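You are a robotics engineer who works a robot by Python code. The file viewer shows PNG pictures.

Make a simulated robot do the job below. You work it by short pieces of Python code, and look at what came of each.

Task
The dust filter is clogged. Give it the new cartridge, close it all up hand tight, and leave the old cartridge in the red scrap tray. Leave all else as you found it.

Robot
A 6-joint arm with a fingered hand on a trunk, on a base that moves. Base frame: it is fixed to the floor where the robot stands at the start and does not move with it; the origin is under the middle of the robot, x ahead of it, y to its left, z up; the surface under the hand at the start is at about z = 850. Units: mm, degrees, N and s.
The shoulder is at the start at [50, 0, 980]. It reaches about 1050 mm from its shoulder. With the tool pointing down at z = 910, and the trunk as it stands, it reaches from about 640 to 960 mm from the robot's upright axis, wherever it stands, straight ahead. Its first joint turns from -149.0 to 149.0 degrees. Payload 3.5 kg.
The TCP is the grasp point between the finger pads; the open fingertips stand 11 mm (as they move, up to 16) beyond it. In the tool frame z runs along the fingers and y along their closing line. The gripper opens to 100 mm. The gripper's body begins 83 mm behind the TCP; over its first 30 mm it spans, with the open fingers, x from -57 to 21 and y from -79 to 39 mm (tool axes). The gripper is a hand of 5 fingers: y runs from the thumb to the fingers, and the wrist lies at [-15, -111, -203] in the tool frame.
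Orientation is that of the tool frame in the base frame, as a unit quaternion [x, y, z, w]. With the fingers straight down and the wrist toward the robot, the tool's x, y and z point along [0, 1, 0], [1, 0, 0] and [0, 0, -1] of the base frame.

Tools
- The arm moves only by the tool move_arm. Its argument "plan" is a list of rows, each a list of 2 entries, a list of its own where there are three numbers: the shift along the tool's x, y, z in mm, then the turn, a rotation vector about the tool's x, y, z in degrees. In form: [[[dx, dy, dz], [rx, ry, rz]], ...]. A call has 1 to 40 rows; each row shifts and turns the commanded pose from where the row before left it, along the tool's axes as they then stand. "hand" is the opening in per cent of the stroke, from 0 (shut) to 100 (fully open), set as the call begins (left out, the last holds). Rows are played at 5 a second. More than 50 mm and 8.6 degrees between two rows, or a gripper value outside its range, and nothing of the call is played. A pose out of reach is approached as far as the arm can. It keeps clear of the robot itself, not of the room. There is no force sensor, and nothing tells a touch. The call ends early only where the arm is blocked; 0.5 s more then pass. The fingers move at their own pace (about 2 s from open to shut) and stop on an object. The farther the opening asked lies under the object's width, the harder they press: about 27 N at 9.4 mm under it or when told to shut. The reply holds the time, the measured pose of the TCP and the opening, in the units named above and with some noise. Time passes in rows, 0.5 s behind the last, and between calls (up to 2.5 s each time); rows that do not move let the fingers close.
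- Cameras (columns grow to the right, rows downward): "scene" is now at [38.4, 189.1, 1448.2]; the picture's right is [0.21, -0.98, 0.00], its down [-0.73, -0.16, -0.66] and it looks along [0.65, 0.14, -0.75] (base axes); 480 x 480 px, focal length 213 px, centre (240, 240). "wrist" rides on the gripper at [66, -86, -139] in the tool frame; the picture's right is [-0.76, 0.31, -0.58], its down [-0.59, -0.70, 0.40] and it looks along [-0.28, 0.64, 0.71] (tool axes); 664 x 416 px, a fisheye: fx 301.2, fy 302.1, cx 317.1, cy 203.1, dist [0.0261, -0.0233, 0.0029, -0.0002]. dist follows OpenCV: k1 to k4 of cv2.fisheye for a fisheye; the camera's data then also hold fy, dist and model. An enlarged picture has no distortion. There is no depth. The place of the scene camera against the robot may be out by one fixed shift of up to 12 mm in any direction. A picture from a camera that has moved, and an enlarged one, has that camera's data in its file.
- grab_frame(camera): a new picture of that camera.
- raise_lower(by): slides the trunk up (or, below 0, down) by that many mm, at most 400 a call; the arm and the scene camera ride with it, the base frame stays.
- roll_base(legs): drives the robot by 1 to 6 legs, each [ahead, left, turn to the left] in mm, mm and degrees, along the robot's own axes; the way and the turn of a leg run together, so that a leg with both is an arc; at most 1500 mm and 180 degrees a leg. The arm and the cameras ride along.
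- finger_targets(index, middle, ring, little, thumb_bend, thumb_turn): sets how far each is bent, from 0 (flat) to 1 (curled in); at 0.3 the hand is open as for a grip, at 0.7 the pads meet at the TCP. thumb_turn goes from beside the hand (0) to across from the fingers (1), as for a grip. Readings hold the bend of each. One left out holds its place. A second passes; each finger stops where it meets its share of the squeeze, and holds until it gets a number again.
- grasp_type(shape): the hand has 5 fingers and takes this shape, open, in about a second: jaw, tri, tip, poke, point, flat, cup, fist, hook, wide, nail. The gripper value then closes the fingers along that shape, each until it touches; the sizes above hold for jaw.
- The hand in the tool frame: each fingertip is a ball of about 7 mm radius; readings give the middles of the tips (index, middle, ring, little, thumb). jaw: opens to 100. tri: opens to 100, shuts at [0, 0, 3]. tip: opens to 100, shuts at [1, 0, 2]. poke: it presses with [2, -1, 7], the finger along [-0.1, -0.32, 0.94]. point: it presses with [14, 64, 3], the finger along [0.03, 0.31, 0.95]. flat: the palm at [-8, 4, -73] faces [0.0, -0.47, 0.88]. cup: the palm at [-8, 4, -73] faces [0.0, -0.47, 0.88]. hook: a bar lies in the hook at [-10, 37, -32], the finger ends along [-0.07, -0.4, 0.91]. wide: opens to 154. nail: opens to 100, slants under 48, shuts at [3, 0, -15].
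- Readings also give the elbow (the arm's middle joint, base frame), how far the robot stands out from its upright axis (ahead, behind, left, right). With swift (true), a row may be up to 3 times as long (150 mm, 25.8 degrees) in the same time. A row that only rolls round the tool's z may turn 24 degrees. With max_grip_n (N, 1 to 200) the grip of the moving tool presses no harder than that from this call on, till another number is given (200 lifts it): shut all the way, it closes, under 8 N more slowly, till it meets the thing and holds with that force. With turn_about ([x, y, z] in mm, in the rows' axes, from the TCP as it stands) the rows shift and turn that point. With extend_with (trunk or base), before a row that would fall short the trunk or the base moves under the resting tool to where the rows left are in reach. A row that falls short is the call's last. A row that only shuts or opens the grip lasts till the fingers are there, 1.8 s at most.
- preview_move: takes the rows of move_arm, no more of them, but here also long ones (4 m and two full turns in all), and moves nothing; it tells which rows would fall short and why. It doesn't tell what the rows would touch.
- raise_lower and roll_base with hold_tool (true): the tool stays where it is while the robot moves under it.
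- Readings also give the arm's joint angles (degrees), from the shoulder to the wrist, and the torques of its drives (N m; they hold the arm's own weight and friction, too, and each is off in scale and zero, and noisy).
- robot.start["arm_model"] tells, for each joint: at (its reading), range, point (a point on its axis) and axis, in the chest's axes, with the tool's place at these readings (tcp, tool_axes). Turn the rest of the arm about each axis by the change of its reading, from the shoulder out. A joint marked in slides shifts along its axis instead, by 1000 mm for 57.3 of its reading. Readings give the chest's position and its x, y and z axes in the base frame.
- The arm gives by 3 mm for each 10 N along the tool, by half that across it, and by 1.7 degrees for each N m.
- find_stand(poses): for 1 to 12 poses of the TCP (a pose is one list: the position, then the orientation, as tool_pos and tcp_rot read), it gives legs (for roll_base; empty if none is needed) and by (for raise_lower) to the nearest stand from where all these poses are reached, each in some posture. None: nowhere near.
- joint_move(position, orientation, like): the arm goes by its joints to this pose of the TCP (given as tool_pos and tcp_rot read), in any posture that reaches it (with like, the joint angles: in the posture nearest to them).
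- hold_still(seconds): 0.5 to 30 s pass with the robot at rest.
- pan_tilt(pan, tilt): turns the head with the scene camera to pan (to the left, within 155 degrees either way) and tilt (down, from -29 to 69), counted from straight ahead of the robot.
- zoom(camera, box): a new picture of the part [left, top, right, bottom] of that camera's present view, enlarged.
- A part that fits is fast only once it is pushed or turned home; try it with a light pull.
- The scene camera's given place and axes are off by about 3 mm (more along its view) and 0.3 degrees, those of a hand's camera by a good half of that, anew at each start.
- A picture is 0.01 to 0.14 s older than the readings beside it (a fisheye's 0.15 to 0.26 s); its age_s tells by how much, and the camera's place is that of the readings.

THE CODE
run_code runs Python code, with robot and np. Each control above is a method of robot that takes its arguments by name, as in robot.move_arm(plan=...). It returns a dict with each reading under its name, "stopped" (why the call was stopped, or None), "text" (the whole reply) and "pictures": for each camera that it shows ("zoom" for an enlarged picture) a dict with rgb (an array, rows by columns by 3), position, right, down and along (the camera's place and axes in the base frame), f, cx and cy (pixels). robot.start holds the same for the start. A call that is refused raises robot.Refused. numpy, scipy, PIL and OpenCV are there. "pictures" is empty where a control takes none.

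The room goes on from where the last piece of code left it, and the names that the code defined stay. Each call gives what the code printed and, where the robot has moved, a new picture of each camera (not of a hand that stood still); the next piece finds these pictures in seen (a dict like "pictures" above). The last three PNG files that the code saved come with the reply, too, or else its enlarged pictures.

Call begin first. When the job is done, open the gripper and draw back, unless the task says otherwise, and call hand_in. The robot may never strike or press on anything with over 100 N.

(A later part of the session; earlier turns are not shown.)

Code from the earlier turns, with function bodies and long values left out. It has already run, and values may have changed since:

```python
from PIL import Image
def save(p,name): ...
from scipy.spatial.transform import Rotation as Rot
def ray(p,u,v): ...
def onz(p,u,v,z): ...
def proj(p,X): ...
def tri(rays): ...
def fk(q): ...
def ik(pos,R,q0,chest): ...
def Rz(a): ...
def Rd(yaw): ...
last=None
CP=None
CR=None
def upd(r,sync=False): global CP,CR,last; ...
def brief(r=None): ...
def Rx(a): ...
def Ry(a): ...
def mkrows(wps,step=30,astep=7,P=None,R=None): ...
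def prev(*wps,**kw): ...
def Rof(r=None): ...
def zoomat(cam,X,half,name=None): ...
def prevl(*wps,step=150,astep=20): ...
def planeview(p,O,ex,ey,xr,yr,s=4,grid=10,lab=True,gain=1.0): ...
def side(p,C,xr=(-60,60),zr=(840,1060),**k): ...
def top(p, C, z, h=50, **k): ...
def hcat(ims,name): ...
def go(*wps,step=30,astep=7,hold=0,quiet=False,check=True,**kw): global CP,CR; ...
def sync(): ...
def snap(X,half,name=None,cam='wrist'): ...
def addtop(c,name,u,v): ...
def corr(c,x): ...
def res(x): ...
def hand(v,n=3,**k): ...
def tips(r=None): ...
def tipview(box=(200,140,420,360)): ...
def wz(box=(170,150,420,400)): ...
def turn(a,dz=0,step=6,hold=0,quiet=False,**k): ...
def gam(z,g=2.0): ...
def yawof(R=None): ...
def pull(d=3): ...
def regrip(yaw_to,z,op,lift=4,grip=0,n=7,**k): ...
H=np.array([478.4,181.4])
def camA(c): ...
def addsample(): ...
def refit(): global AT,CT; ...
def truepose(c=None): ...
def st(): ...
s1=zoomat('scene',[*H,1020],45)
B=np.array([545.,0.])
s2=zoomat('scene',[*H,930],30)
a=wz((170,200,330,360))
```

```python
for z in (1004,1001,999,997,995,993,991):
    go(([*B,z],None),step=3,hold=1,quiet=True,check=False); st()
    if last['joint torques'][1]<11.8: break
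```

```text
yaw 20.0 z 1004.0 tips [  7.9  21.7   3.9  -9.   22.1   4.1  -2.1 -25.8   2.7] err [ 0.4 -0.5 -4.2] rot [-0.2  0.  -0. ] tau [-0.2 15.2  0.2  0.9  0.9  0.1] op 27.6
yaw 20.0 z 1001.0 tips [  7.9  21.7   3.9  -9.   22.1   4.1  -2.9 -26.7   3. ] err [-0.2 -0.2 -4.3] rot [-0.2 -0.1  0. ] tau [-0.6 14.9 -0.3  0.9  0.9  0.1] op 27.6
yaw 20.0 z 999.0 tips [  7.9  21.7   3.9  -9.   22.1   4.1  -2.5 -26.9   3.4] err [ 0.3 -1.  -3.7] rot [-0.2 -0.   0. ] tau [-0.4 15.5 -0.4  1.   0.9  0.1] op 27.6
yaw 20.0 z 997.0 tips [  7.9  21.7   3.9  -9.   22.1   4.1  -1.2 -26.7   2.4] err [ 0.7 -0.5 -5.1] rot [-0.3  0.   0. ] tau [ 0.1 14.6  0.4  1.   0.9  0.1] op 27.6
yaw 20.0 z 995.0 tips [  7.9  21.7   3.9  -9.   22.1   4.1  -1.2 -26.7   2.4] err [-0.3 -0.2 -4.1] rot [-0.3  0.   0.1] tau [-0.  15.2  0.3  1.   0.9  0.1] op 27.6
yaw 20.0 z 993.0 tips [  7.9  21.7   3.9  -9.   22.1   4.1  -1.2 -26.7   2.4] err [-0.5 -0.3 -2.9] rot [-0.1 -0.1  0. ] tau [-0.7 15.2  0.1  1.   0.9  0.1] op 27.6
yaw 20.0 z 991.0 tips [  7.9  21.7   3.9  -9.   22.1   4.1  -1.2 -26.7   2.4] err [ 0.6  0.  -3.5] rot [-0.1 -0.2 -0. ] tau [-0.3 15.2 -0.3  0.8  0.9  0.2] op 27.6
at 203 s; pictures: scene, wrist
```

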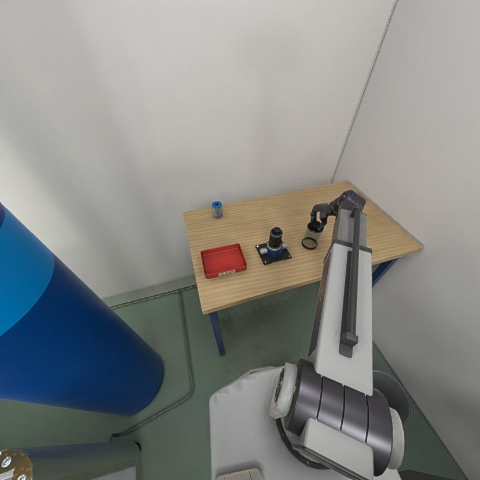

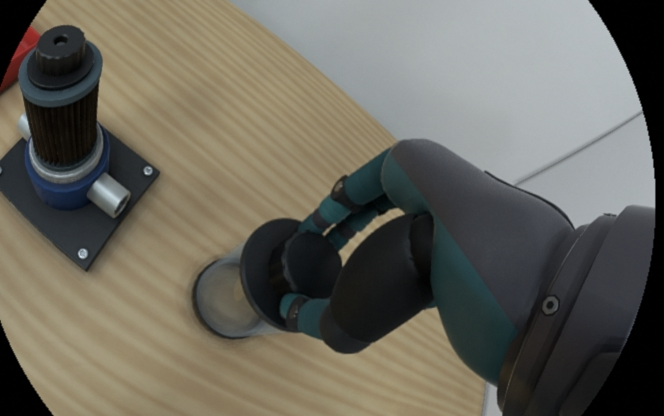

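```python
for z in (989.5,988,986.5,985,983.5):
    go(([*B,z],None),step=3,hold=1,quiet=True,check=False); st()
    if last['joint torques'][1]<13.2: break
s2=zoomat('scene',[*B,920],30); a=wz((170,200,330,360))
hcat([gam(s2,1.3),gam(a,1.3)],'a.png')
```

```text
yaw 20.0 z 989.5 tips [  7.9  21.7   3.9  -9.   22.1   4.1  -0.3 -26.4   3.1] err [ 0.   0.2 -3.2] rot [-0.1 -0.2  0.1] tau [ 0.1 13.8 -0.8  0.7  0.5  0. ] op 27.7
yaw 20.0 z 988.0 tips [  7.9  21.7   3.9  -9.   22.1   4.1  -0.3 -26.4   3.1] err [-0.   0.  -1.9] rot [-0.1 -0.2  0.1] tau [-0.2 11.8  0.3  0.4  0.5  0. ] op 27.9
at 204 s; pictures: scene, wrist, a.png
```

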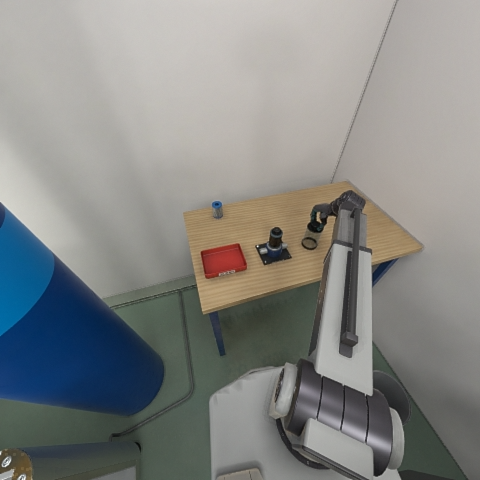

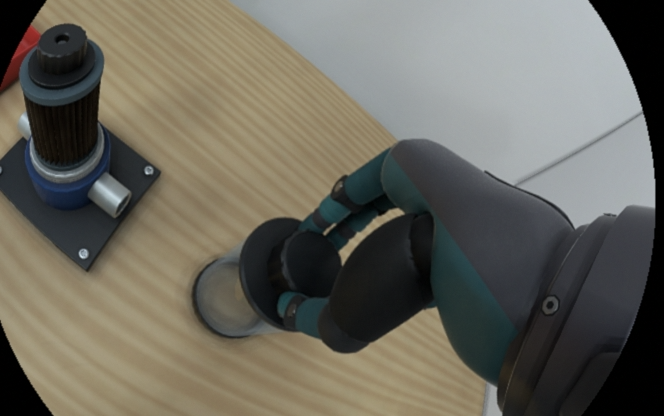

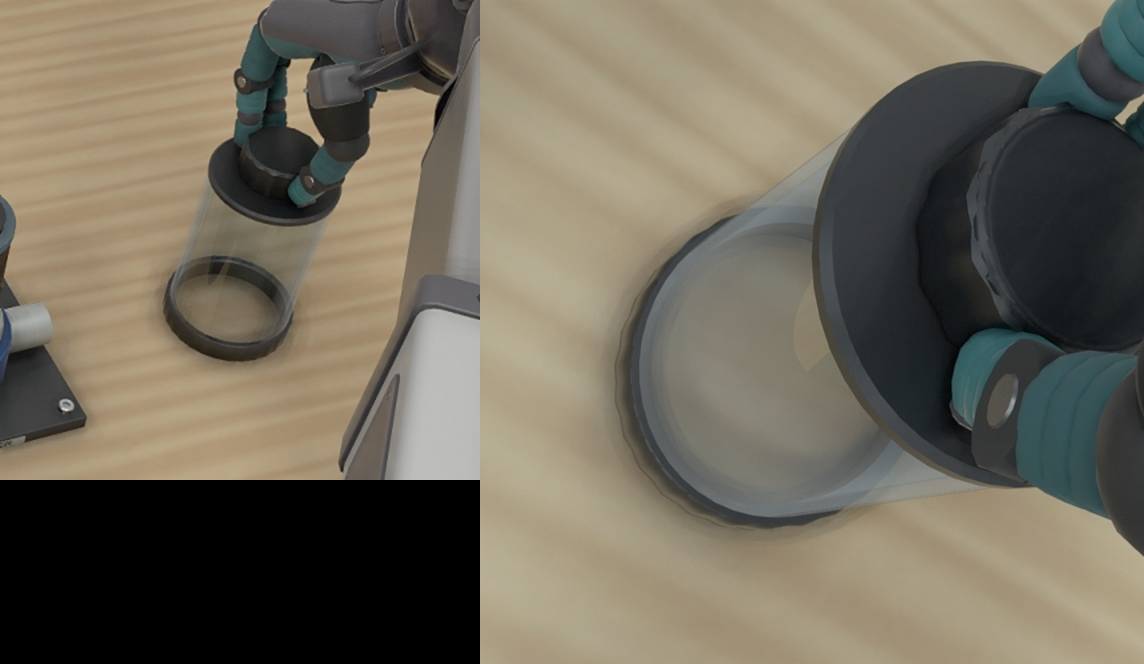

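```python
bowl_ref=a
go(([*B,989.5],None),quiet=True,check=False)
hand(62,6)
go(([*B,1060],None),step=15,quiet=True)
def resync(n=6):
    global CP,CR
    E=[];Q=[]
    for i in range(n):
        go((CP+[0,0,2 if i%2==0 else -2],None),hold=1,quiet=True,check=False)
        P,R=truepose(); E+= [P-CP,np.array(last['tool_pos'])-CP]; Q+=[Rot.from_matrix(R@CR.T).as_rotvec(),Rot.from_matrix(Rof()@CR.T).as_rotvec()]
    E=np.array(E); print('offset',E[::2].mean(0),E[1::2].mean(0),'sd',E[::2].std(0),E[1::2].std(0),np.degrees(np.mean(Q,0)))
    CP=CP+E.mean(0); CR=Rot.from_rotvec(np.mean(Q,0)).as_matrix()@CR
go(([530,90,1070],Rd(0)),quiet=True)
resync()
go(([490,120,1050],Rd(0)),hold=3,quiet=True); st()
n1=snap([*H,1000],45)
n2=snap([*H,905],50)
hcat([gam(n1,1.5),gam(n2,1.5)],'a.png')
```

```text
offset [-0.1 -0.6 -4.9] [-0.1 -0.6 -4.7] sd [0.5 0.6 0.7] [0.6 0.7 0.7] [ 0.2 -0.3  0. ]
yaw 0.0 z 1050.0 tips [  7.9  37.8   4.3  -8.9  38.2   4.2   0.  -38.9   3. ] err [-1.1 -0.4  0.9] rot [-0.3  0.3 -0. ] tau [-0.2 12.   2.6  0.3  0.9  0.1] op 63.3
at 215 s; pictures: scene, wrist, a.png
```

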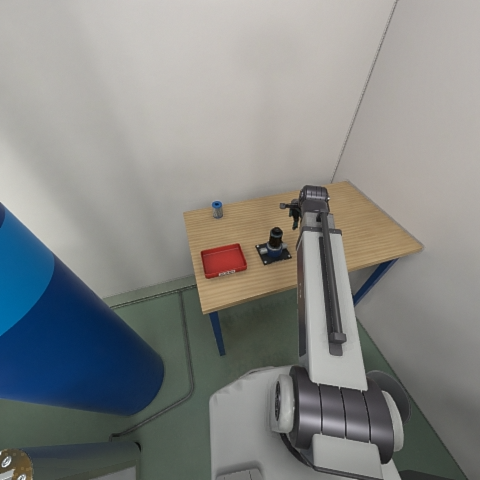

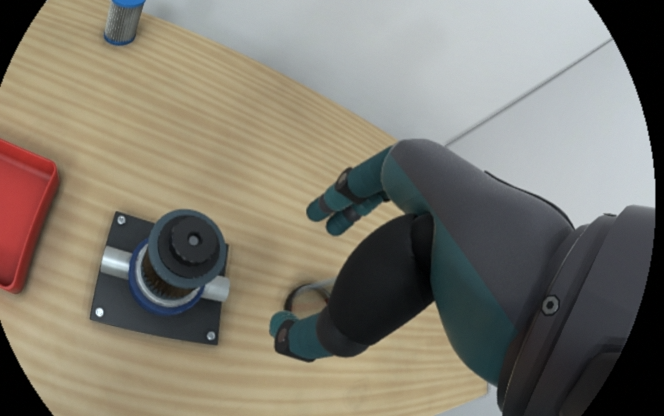

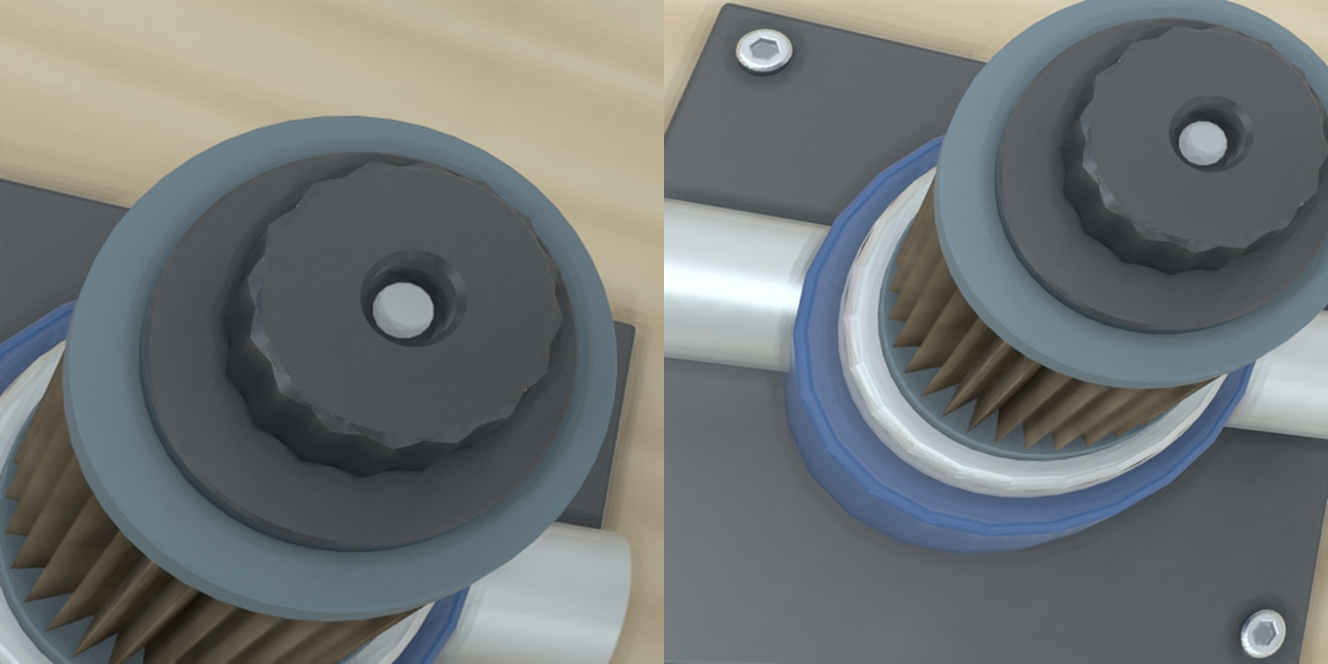

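```python
top(n1,H,1011,h=35,s=8,grid=5,gain=1.5).save('b.png')
H=np.array([478.7,180.9])
go(([*H,1050],None),quiet=True); hand(50,4)
turn(-105,step=8,quiet=True)
go(([*H,1009],None),step=10,hold=2,quiet=True); st()
nb=(250,205,360,315)
a=wz(nb)
hand(0,7); st(); b=wz(nb)
turn(11,step=3,hold=2,quiet=True); st(); c=wz(nb)
turn(34,dz=0.1,step=3,hold=2,quiet=True); st(); d=wz(nb)
def grid(ims,name,nc=2,sz=600):
    M=Image.new('RGB',(sz*nc,sz*((len(ims)+nc-1)//nc)))
    for i,im in enumerate(ims): M.paste(im.resize((sz,sz),Image.LANCZOS),(sz*(i%nc),sz*(i//nc)))
    M.save(name)
grid([gam(q,1.7) for q in (a,b,c,d)],'a.png')
```

```text
yaw -105.0 z 1009.0 tips [  8.7  32.4   3.6  -9.8  32.2   4.    0.2 -32.7   3.3] err [0.9 0.3 0.3] rot [-0.2  0.2 -0.2] tau [-0.4 13.4  0.5 -0.8 -0.3  0.1] op 50.2
yaw -105.0 z 1009.0 tips [  9.   15.5   3.3  -9.1  14.8   4.   -0.1 -19.8   1.8] err [-0.7  0.7 -0.3] rot [-0.2  0.3 -0.2] tau [-1.1 13.8  1.3 -0.3 -0.2  0.1] op 18.3
yaw -94.0 z 1009.0 tips [  9.5  15.6   4.1  -8.7  15.3   4.3  -0.1 -19.8   1.8] err [-0.8  0.4 -0.1] rot [-0.1  0.3 -0.2] tau [-0.7 14.7  1.6 -0.5  0.2  0.1] op 18.1
yaw -60.0 z 1009.1 tips [  8.3  16.    4.7  -8.7  15.3   4.3  -0.1 -19.8   1.8] err [ 0.8 -0.9 -0.5] rot [-0.4  0.1 -0.3] tau [-1.3 12.3 -0.3 -0.4 -0.1  0. ] op 17.4
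at 230 s; pictures: scene, wrist, b.png, a.png
```

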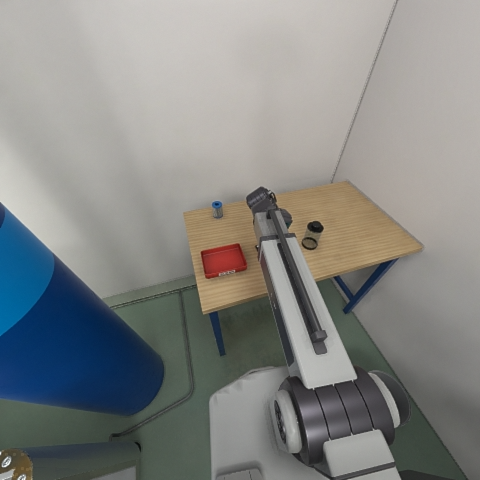

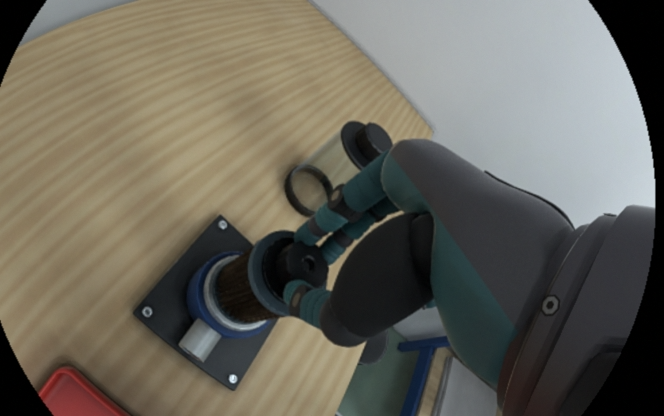

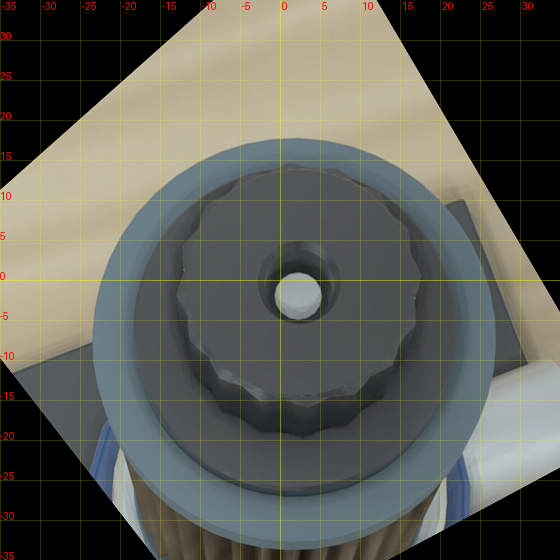

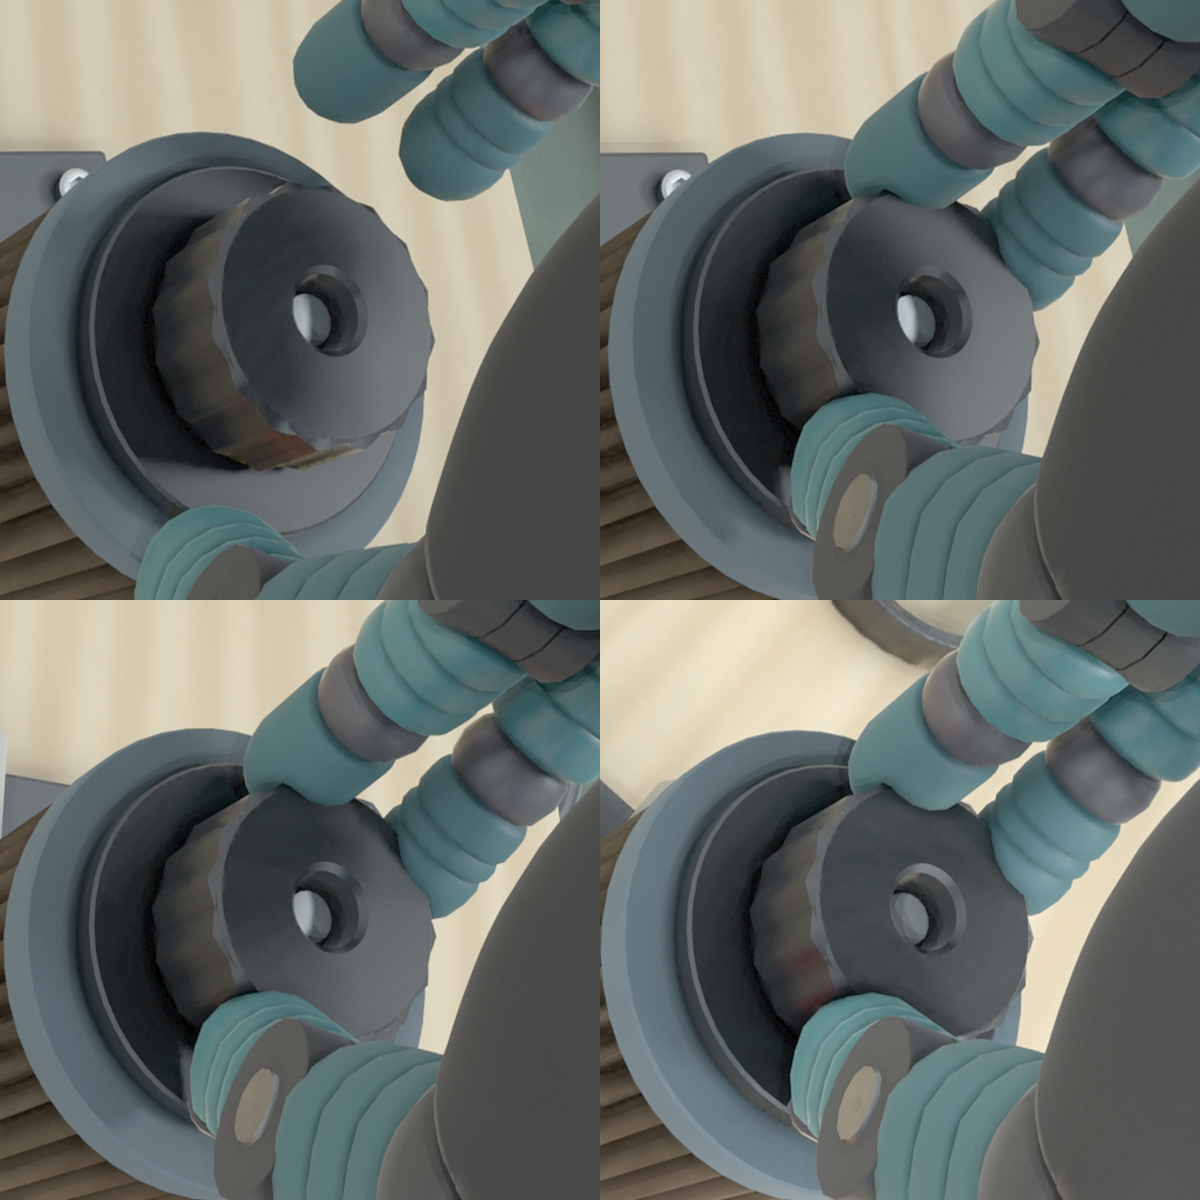

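```python
ims=[]
for i in range(3):
    turn(125/3,dz=0.3,step=4.5,hold=1,quiet=True); st()
ims.append(gam(wz(nb),1.7))
P=CP.copy(); go((P+[0,0,3],None),step=1.5,hold=2,quiet=True,check=False); st(); ims.append(gam(wz(nb),1.7))
go((P,None),quiet=True,check=False)
regrip(-105,1009.3,48)
for i in range(4):
    turn(42.5,dz=0.35,step=4.5,hold=1,quiet=True); st()
ims.append(gam(wz(nb),1.7))
P=CP.copy(); go((P+[0,0,3],None),step=1.5,hold=2,quiet=True,check=False); st(); ims.append(gam(wz(nb),1.7))
grid(ims,'a.png')
s1=zoomat('scene',[*H,990],15,'b.png')
```

```text
yaw -18.3 z 1009.4 tips [  9.9  14.5   3.8  -8.7  15.3   4.3  -1.4 -19.2   2.6] err [-1.4 -1.  -0.1] rot [-0.4 -0.1 -0.3] tau [-2.4 11.1 -0.9  0.5  0.5  0.1] op 15.1
yaw 23.3 z 1009.7 tips [  8.3  16.5   3.8  -8.7  15.3   4.3   1.8 -19.    1.5] err [ 0.8  0.1 -0.5] rot [-0.2  0.  -0.3] tau [-2.2 11.8 -3.8  1.5 -0.8  0.2] op 15.7
yaw 65.0 z 1010.0 tips [ 11.9  14.3   3.1  -7.9  14.8   4.8  -1.3 -18.7   2. ] err [ 0.9  0.2 -0.4] rot [ 0.   0.1 -0.2] tau [ 0.4 11.2 -4.3  0.2 -1.6  0.2] op 14.9
yaw 65.0 z 1013.0 tips [  9.5  13.7   3.   -7.9  14.8   4.8   0.  -19.9   1.4] err [ 0.9  1.6 -2.9] rot [-0.   0.3 -0.1] tau [ 1.6 15.4 -2.2  1.2 -0.8  0.2] op 15.0
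yaw -105.0 z 1009.3 tips [  8.1  16.9   4.1 -11.8  11.4   3.1   0.1 -19.4   2.6] err [-0.6 -0.6 -1.4] rot [-0.3  0.2  0. ] tau [-0.  15.4  3.5 -1.1  0.7  0.2] op 14.1
yaw -62.5 z 1009.6 tips [  8.6  16.4   3.9  -9.1  14.1   3.9  -1.7 -18.6   1.4] err [-0.8 -1.1 -1. ] rot [-0.4  0.3 -0.2] tau [-3.2 13.8  5.3 -0.1  1.9  0.2] op 13.6
yaw -20.0 z 1010.0 tips [  4.7  17.4   5.   -8.6  12.8   3.5  -1.1 -18.6   1.2] err [ 1.4 -1.5 -1.7] rot [-0.2  0.3 -0.1] tau [-4.4 11.5 -0.1  1.7  0.8  0.3] op 14.1
yaw 22.5 z 1010.4 tips [ 13.4  13.9   3.8  -7.1  13.8   3.8  -4.5 -18.2   1.8] err [ 1.8 -2.3 -1.3] rot [-0.4 -0.2 -0.3] tau [-3.5 11.8 -4.9  1.8 -0.9  0.4] op 8.5
yaw 65.0 z 1010.7 tips [ 11.2  14.    4.1  -9.3  14.6   3.1  -7.5 -18.5   0.9] err [ 2.4  0.4 -2. ] rot [-0.1 -0.3 -0.4] tau [ 0.  12.  -4.1  0.7 -1.4  0.2] op 13.4
yaw 65.0 z 1013.7 tips [ 10.9  15.2   4.2  -9.8  12.9   4.1  -4.8 -18.8   0.9] err [ 2.7  0.7 -4.8] rot [-0.1 -0.2 -0.3] tau [ 0.  14.8 -4.4  1.4 -1.5  0.4] op 11.4
at 261 s; pictures: scene, wrist, a.png, b.png
```

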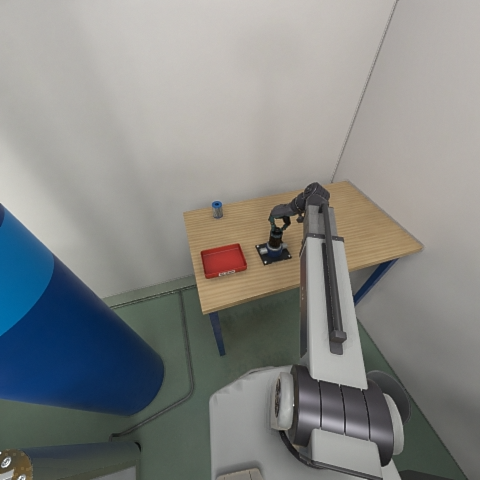

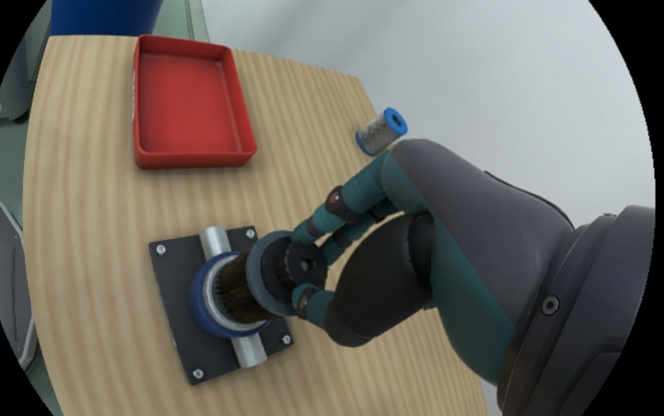

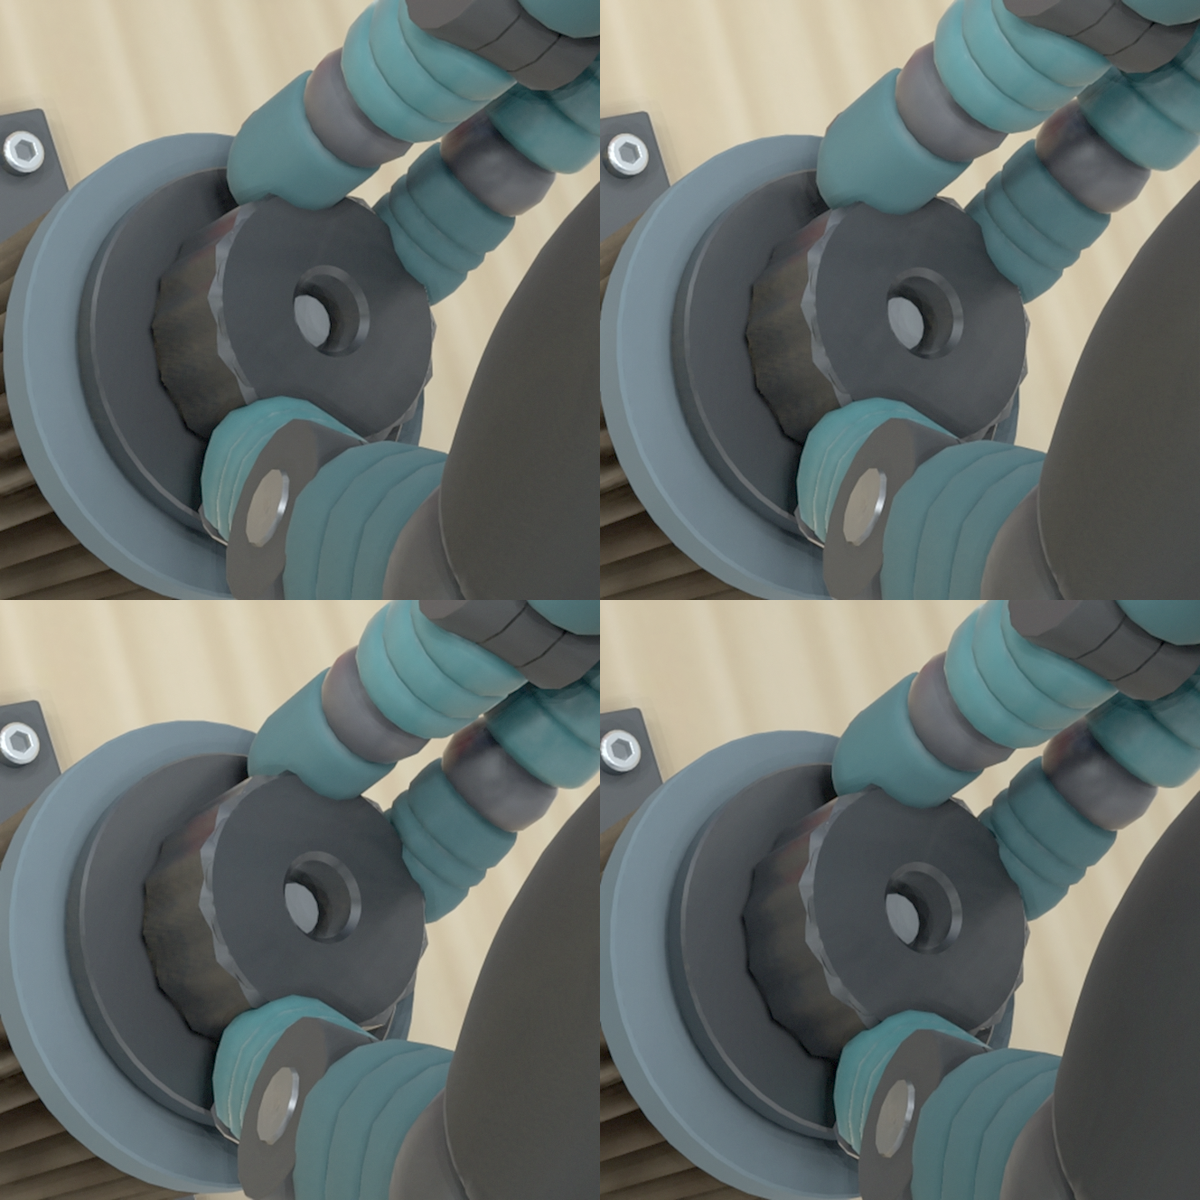

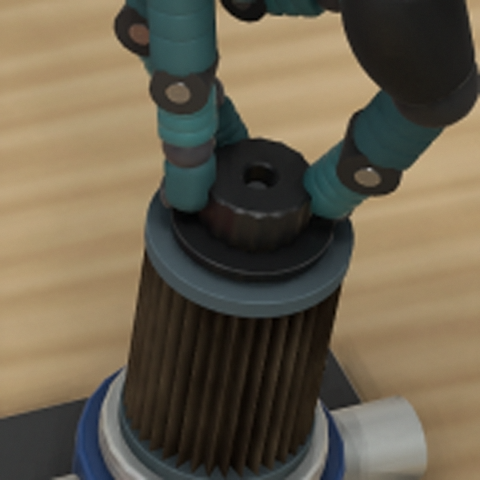

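```python
go(([*H,1011],None),quiet=True,check=False)
hand(55,5)
go(([*H,1013],None),quiet=True,check=False)
ims=[];axv=[]
for y in (65,20,-25,-65,-105):
    if abs(y-yawof())>1: turn(y-yawof(),step=8,hold=3,quiet=True)
    else: go(hold=3,quiet=True)
    st(); c=wz(nb); axv.append((c,CP.copy(),CR.copy()))
    # ideal camera from the commanded pose
    d=dict(c); A=CR@AT; d['position']=CP+CR@CT; d['right'],d['down'],d['along']=A.T
    ims.append(top(d,H,1012,h=18,s=10,grid=5,gain=1.7))
    ims.append(top(c,H,1012,h=18,s=10,grid=5,gain=1.7))
grid(ims[::2]+ims[1::2],'a.png',5,360)
```

```text
yaw 65.0 z 1013.0 tips [  7.9  34.9   3.9  -9.2  34.4   4.2   0.3 -35.7   3.1] err [-0.5 -0.2 -2.7] rot [-0.1  0.1 -0.2] tau [-0.6 13.3  0.9  1.1  0.3  0. ] op 56.7
yaw 20.0 z 1013.0 tips [  7.9  34.9   3.9  -9.2  34.4   4.2   0.3 -35.7   3.1] err [ 1.   0.7 -2.3] rot [0.1 0.3 0. ] tau [-0.2 11.8  0.4  0.6  0.9  0. ] op 56.7
yaw -25.0 z 1013.0 tips [  7.9  34.9   3.9  -9.2  34.4   4.2   0.3 -35.7   3.1] err [-0.1  1.3 -2.3] rot [-0.   0.1 -0. ] tau [-0.1 12.1  1.1 -0.3  0.9 -0. ] op 56.7
yaw -65.0 z 1013.0 tips [  7.9  34.9   3.9  -9.2  34.4   4.2   0.1 -35.9   2.6] err [-0.4  1.  -2. ] rot [-0.   0.4 -0.2] tau [ 0.1 13.2  0.7 -0.8  0.3 -0. ] op 56.7
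yaw -105.0 z 1013.0 tips [  7.9  34.9   3.9  -9.2  34.4   4.2   0.1 -35.9   2.6] err [ 1.5 -0.  -2.7] rot [-0.3  0.1  0.2] tau [-0.5 14.3  0.5 -0.8 -0.2 -0. ] op 56.7
at 272 s; pictures: scene, wrist, a.png
```

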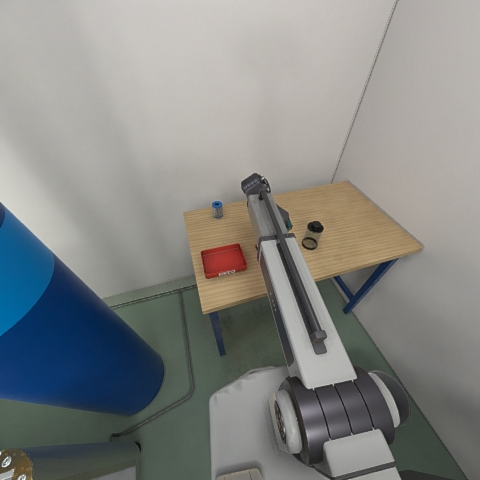

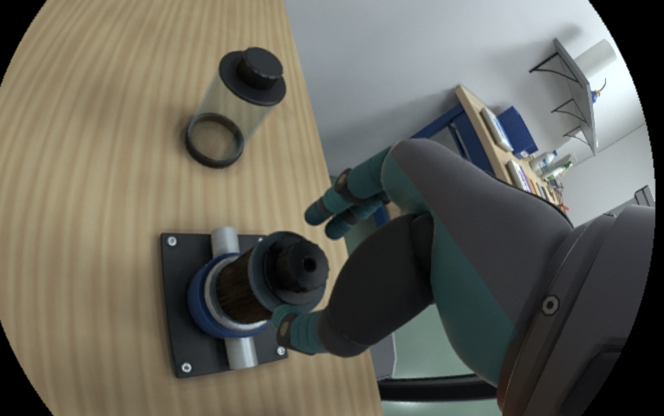

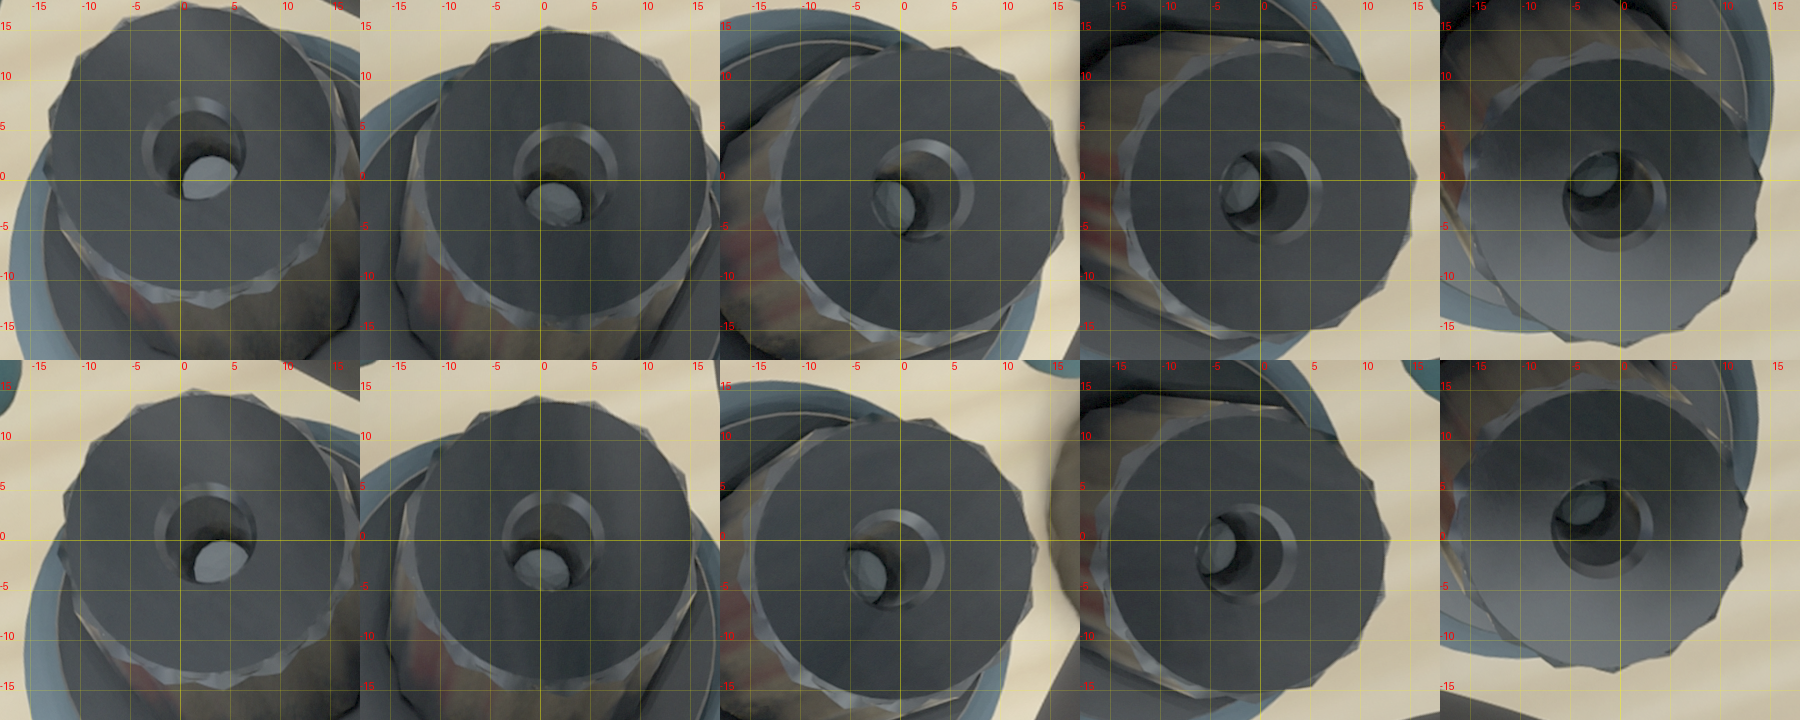

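```python
CP[2]-=2.4
H=np.array([478.8,180.7])
go(([*H,1009.5],None),hold=1,quiet=True,check=False)
hand(0,8,max_grip_n=12); st()
ims=[gam(wz(nb),1.7)]
for i in range(4):
    turn(42.5,dz=0.35,step=4.5,hold=1,quiet=True); st()
    if i in(1,3): ims.append(gam(wz(nb),1.7))
P=CP.copy(); go((P+[0,0,3],None),step=1.5,hold=2,quiet=True,check=False); st(); ims.append(gam(wz(nb),1.7))
grid(ims,'a.png')
s1=zoomat('scene',[*H,990],15,'b.png')
```

```text
yaw -105.0 z 1009.5 tips [  9.1  16.2   4.   -8.7  15.7   4.    0.3 -20.    2.9] err [ 0.3 -0.2 -0.5] rot [-0.4  0.1 -0.3] tau [-1.1 15.   1.6 -0.6  0.   0.1] op 21.0
yaw -62.5 z 1009.9 tips [  9.1  16.2   4.   -8.7  15.7   4.    1.5 -20.3   1.4] err [ 0.5  0.3 -1.2] rot [-0.4  0.3 -0.2] tau [-1.1 13.2  0.3 -0.2  0.2 -0. ] op 21.1
yaw -20.0 z 1010.2 tips [  9.1  16.2   4.   -8.7  15.7   4.    0.8 -20.3   1.8] err [ 0.4  0.7 -0.7] rot [-0.4  0.3 -0.2] tau [-1.6 11.1 -2.4  0.3 -0.1 -0. ] op 20.5
yaw 22.5 z 1010.6 tips [  9.1  16.2   4.  -10.5  15.    4.1   0.  -19.4   3.4] err [ 0.7  0.4 -0.9] rot [-0.2  0.1 -0.2] tau [ 0.2 12.6 -0.8  0.1  0.3  0.1] op 20.2
yaw 65.0 z 1010.9 tips [  9.1  16.2   4.  -10.5  15.    4.1  -0.1 -19.2   2.1] err [-0.4  1.2 -0.8] rot [-0.1 -0.1 -0.2] tau [ 1.9 13.  -0.3  0.5  0.   0. ] op 20.1
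yaw 65.0 z 1013.9 tips [  9.1  16.2   4.  -10.5  15.    4.1  -0.1 -19.2   2.1] err [-0.8  0.8 -4.2] rot [-0.1  0.1 -0.2] tau [ 1.3 16.1  1.   1.   0.4  0.1] op 19.5
at 287 s; pictures: scene, wrist, a.png, b.png
```

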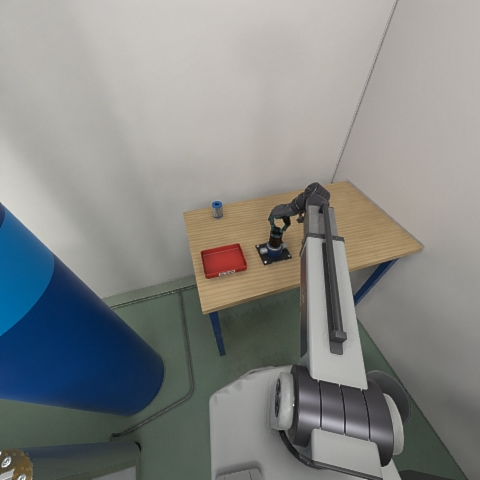

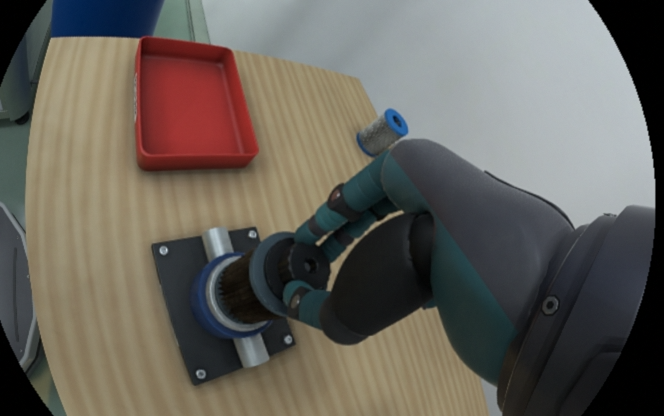

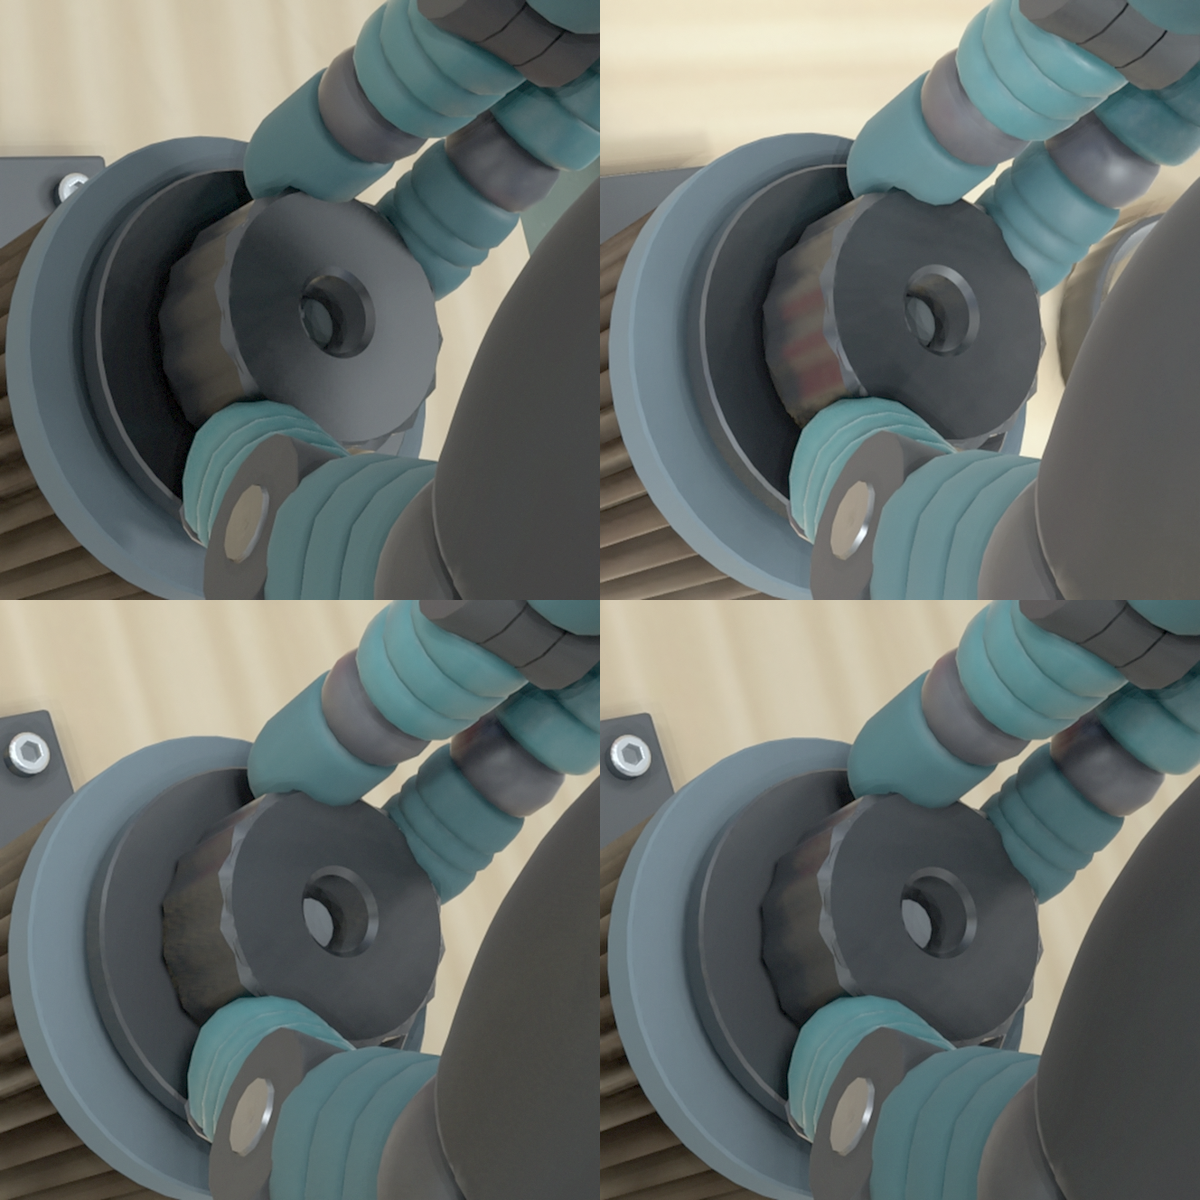

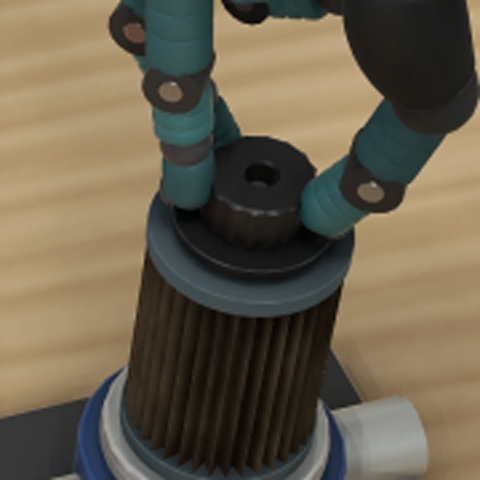

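```python
def errs():
    P,R=truepose(); return (P-CP+np.array(last['tool_pos'])-CP)/2
def regrip2(yaw_to,z,op,lift=3,n=7,**k):
    global CP
    hand(op,5); E=[]
    y0=yawof()
    go((CP+[0,0,lift],None),quiet=True,check=False); E.append(errs())
    for i in range(3):
        turn((yaw_to-y0)/3,step=8,quiet=True); E.append(errs())
    e=np.mean(E,0); print('drift',e); CP=CP+[0,0,e[2]]
    go(([*H,z],Rd(yaw_to)),hold=1,quiet=True,check=False)
    hand(0,n,**k); st()
zn=1010.0; total=510; ims=[]
for k in range(3):
    go((CP-[0,0,3],None),quiet=True,check=False)
    regrip2(-105,zn,48)
    turn(170,dz=1.2,step=5,hold=1,quiet=True); st(); total+=170; zn+=0.7
    t0=last['joint torques'][1]
    go((CP+[0,0,3],None),step=1.5,hold=2,quiet=True,check=False); st(); ims.append(gam(wz(nb),1.7))
    print('total',total)
    if last['joint torques'][1]<14.6: break
grid(ims,'a.png',3,500)
s1=zoomat('scene',[*H,990],15,'b.png')
```

```text
drift [-0.8  0.2 -1.2]
yaw -105.0 z 1010.0 tips [  8.1  16.2   4.1  -9.2  15.    4.2   0.2 -21.3   2.8] err [ 0.4  0.1 -0.5] rot [-0.3  0.4  0.1] tau [-1.2 14.9  1.2 -0.5 -0.4  0.1] op 22.6
yaw 65.0 z 1011.2 tips [  9.3  16.1   3.8 -10.5  16.2   3.3  -0.1 -19.3   2.2] err [ 0.   1.4 -1.4] rot [0.1 0.1 0.1] tau [ 1.6 11.8 -1.8  0.2 -0.6  0.1] op 21.5
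yaw 65.0 z 1014.2 tips [  9.3  16.1   3.8 -10.5  16.2   3.3  -0.1 -19.3   2.2] err [ 0.5 -1.6 -3.7] rot [-0.   0.3  0.1] tau [ 1.2 14.8 -1.2  0.9 -0.2  0.1] op 21.5
total 680
drift [-0.8  0.2 -1.6]
yaw -105.0 z 1010.7 tips [  8.3  15.9   4.8  -9.   16.7   3.6  -0.6 -20.4   1.6] err [-0.2 -0.4  0. ] rot [-0.4  0.1  0.1] tau [-1.9 15.4  1.9 -0.3  0.1  0.1] op 20.7
yaw 65.0 z 1011.9 tips [  8.3  15.9   4.8  -9.   16.7   3.6  -1.4 -19.4   3.9] err [ 0.1  1.4 -0.7] rot [-0.1 -0.1  0.3] tau [ 1.5 12.1 -1.4  0.3 -0.4  0. ] op 20.5
yaw 65.0 z 1014.9 tips [  8.3  15.9   4.8  -9.   16.7   3.6  -1.4 -19.4   3.9] err [-0.4  0.6 -2.8] rot [-0.1  0.2  0.2] tau [ 1.7 14.7 -0.1  0.9  0.   0.1] op 20.3
total 850
drift [-0.   0.2 -0.8]
yaw -105.0 z 1011.4 tips [  9.3  16.3   3.8  -9.2  15.1   4.2  -0.1 -19.9   2.9] err [-0.6  0.3  0. ] rot [-0.3  0.5  0.1] tau [-1.6 14.4  1.5 -0.3  0.   0.1] op 20.2
yaw 65.0 z 1012.6 tips [  9.3  16.3   3.8  -9.2  15.1   4.2   0.3 -19.7   2.1] err [-1.2  0.9  0.3] rot [0.  0.2 0.3] tau [ 1.4 13.9 -1.6  0.6 -0.1  0. ] op 21.3
yaw 65.0 z 1015.6 tips [  9.3  16.3   3.8  -9.5  15.9   4.2   0.3 -19.7   2.1] err [-0.2  1.5 -3.2] rot [-0.   0.3  0.4] tau [ 1.3 16.2 -0.2  0.9 -0.2  0.2] op 21.1
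total 1020
at 350 s; pictures: scene, wrist, a.png, b.png
```

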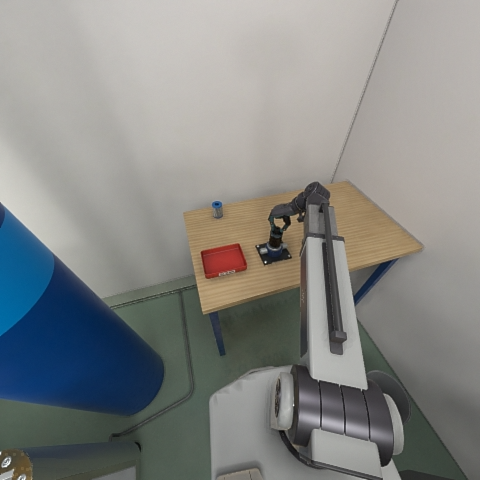

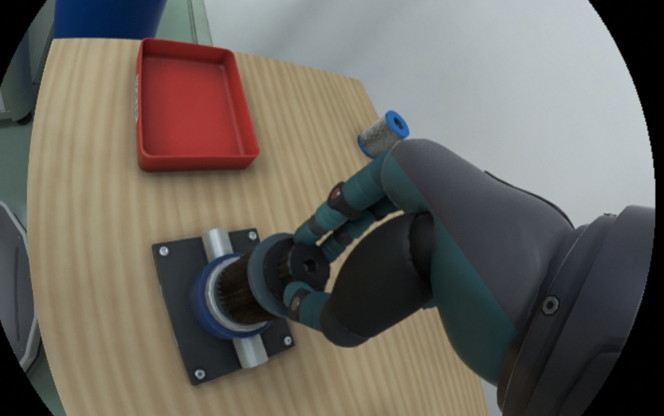

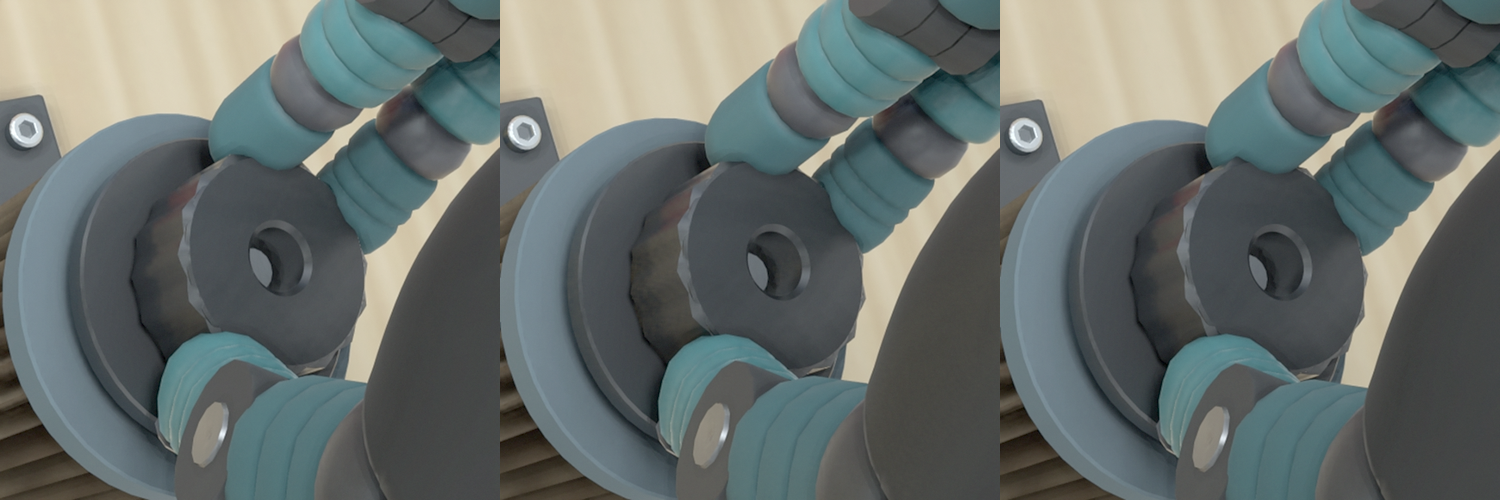

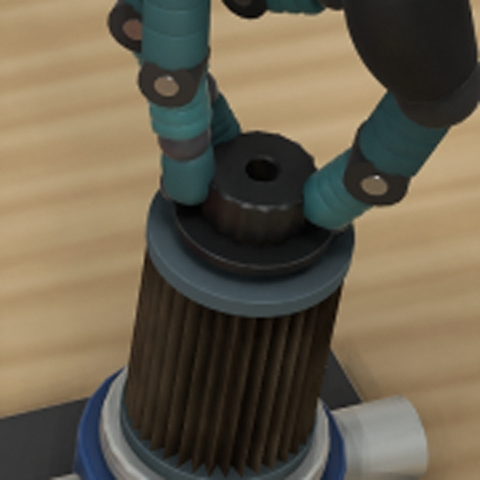

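```python
ims=[]
for k in range(3):
    go((CP-[0,0,3],None),quiet=True,check=False)
    regrip2(-105,zn,48)
    turn(170,dz=1.2,step=5,hold=1,quiet=True); st(); total+=170; zn+=0.7
    t0=last['joint torques'][1]
    go((CP+[0,0,3],None),step=1.5,hold=2,quiet=True,check=False); st(); ims.append(gam(wz(nb),1.7))
    print('total',total)
    if last['joint torques'][1]<14.4 or last['joint torques'][1]-t0<1.3: break
grid(ims,'a.png',3,500)
s1=zoomat('scene',[*H,990],15,'b.png')
```

```text
drift [-0.4 -0.4 -1.1]
yaw -105.0 z 1012.1 tips [  8.6  17.2   3.8  -9.   17.1   3.7  -0.5 -20.2   2.8] err [-0.1  0.6  0.3] rot [-0.2  0.2 -0.2] tau [-1.1 14.5  1.8 -0.5 -0.1 -0. ] op 22.3
yaw 65.0 z 1013.3 tips [  9.2  15.7   4.4  -8.5  15.3   2.7  -0.5 -20.2   2.8] err [-0.6  0.5 -1.3] rot [-0.1  0.2  0.3] tau [ 1.9 13.3 -1.5  0.5 -0.5  0.1] op 20.6
yaw 65.0 z 1016.3 tips [  9.2  15.7   4.4  -8.9  17.6   2.8  -0.5 -20.2   2.8] err [-0.6 -0.4 -3.8] rot [-0.2  0.3  0.4] tau [ 1.2 14.4 -0.3  0.9 -0.2  0.1] op 20.9
total 1190
at 371 s; pictures: scene, wrist, a.png, b.png
```

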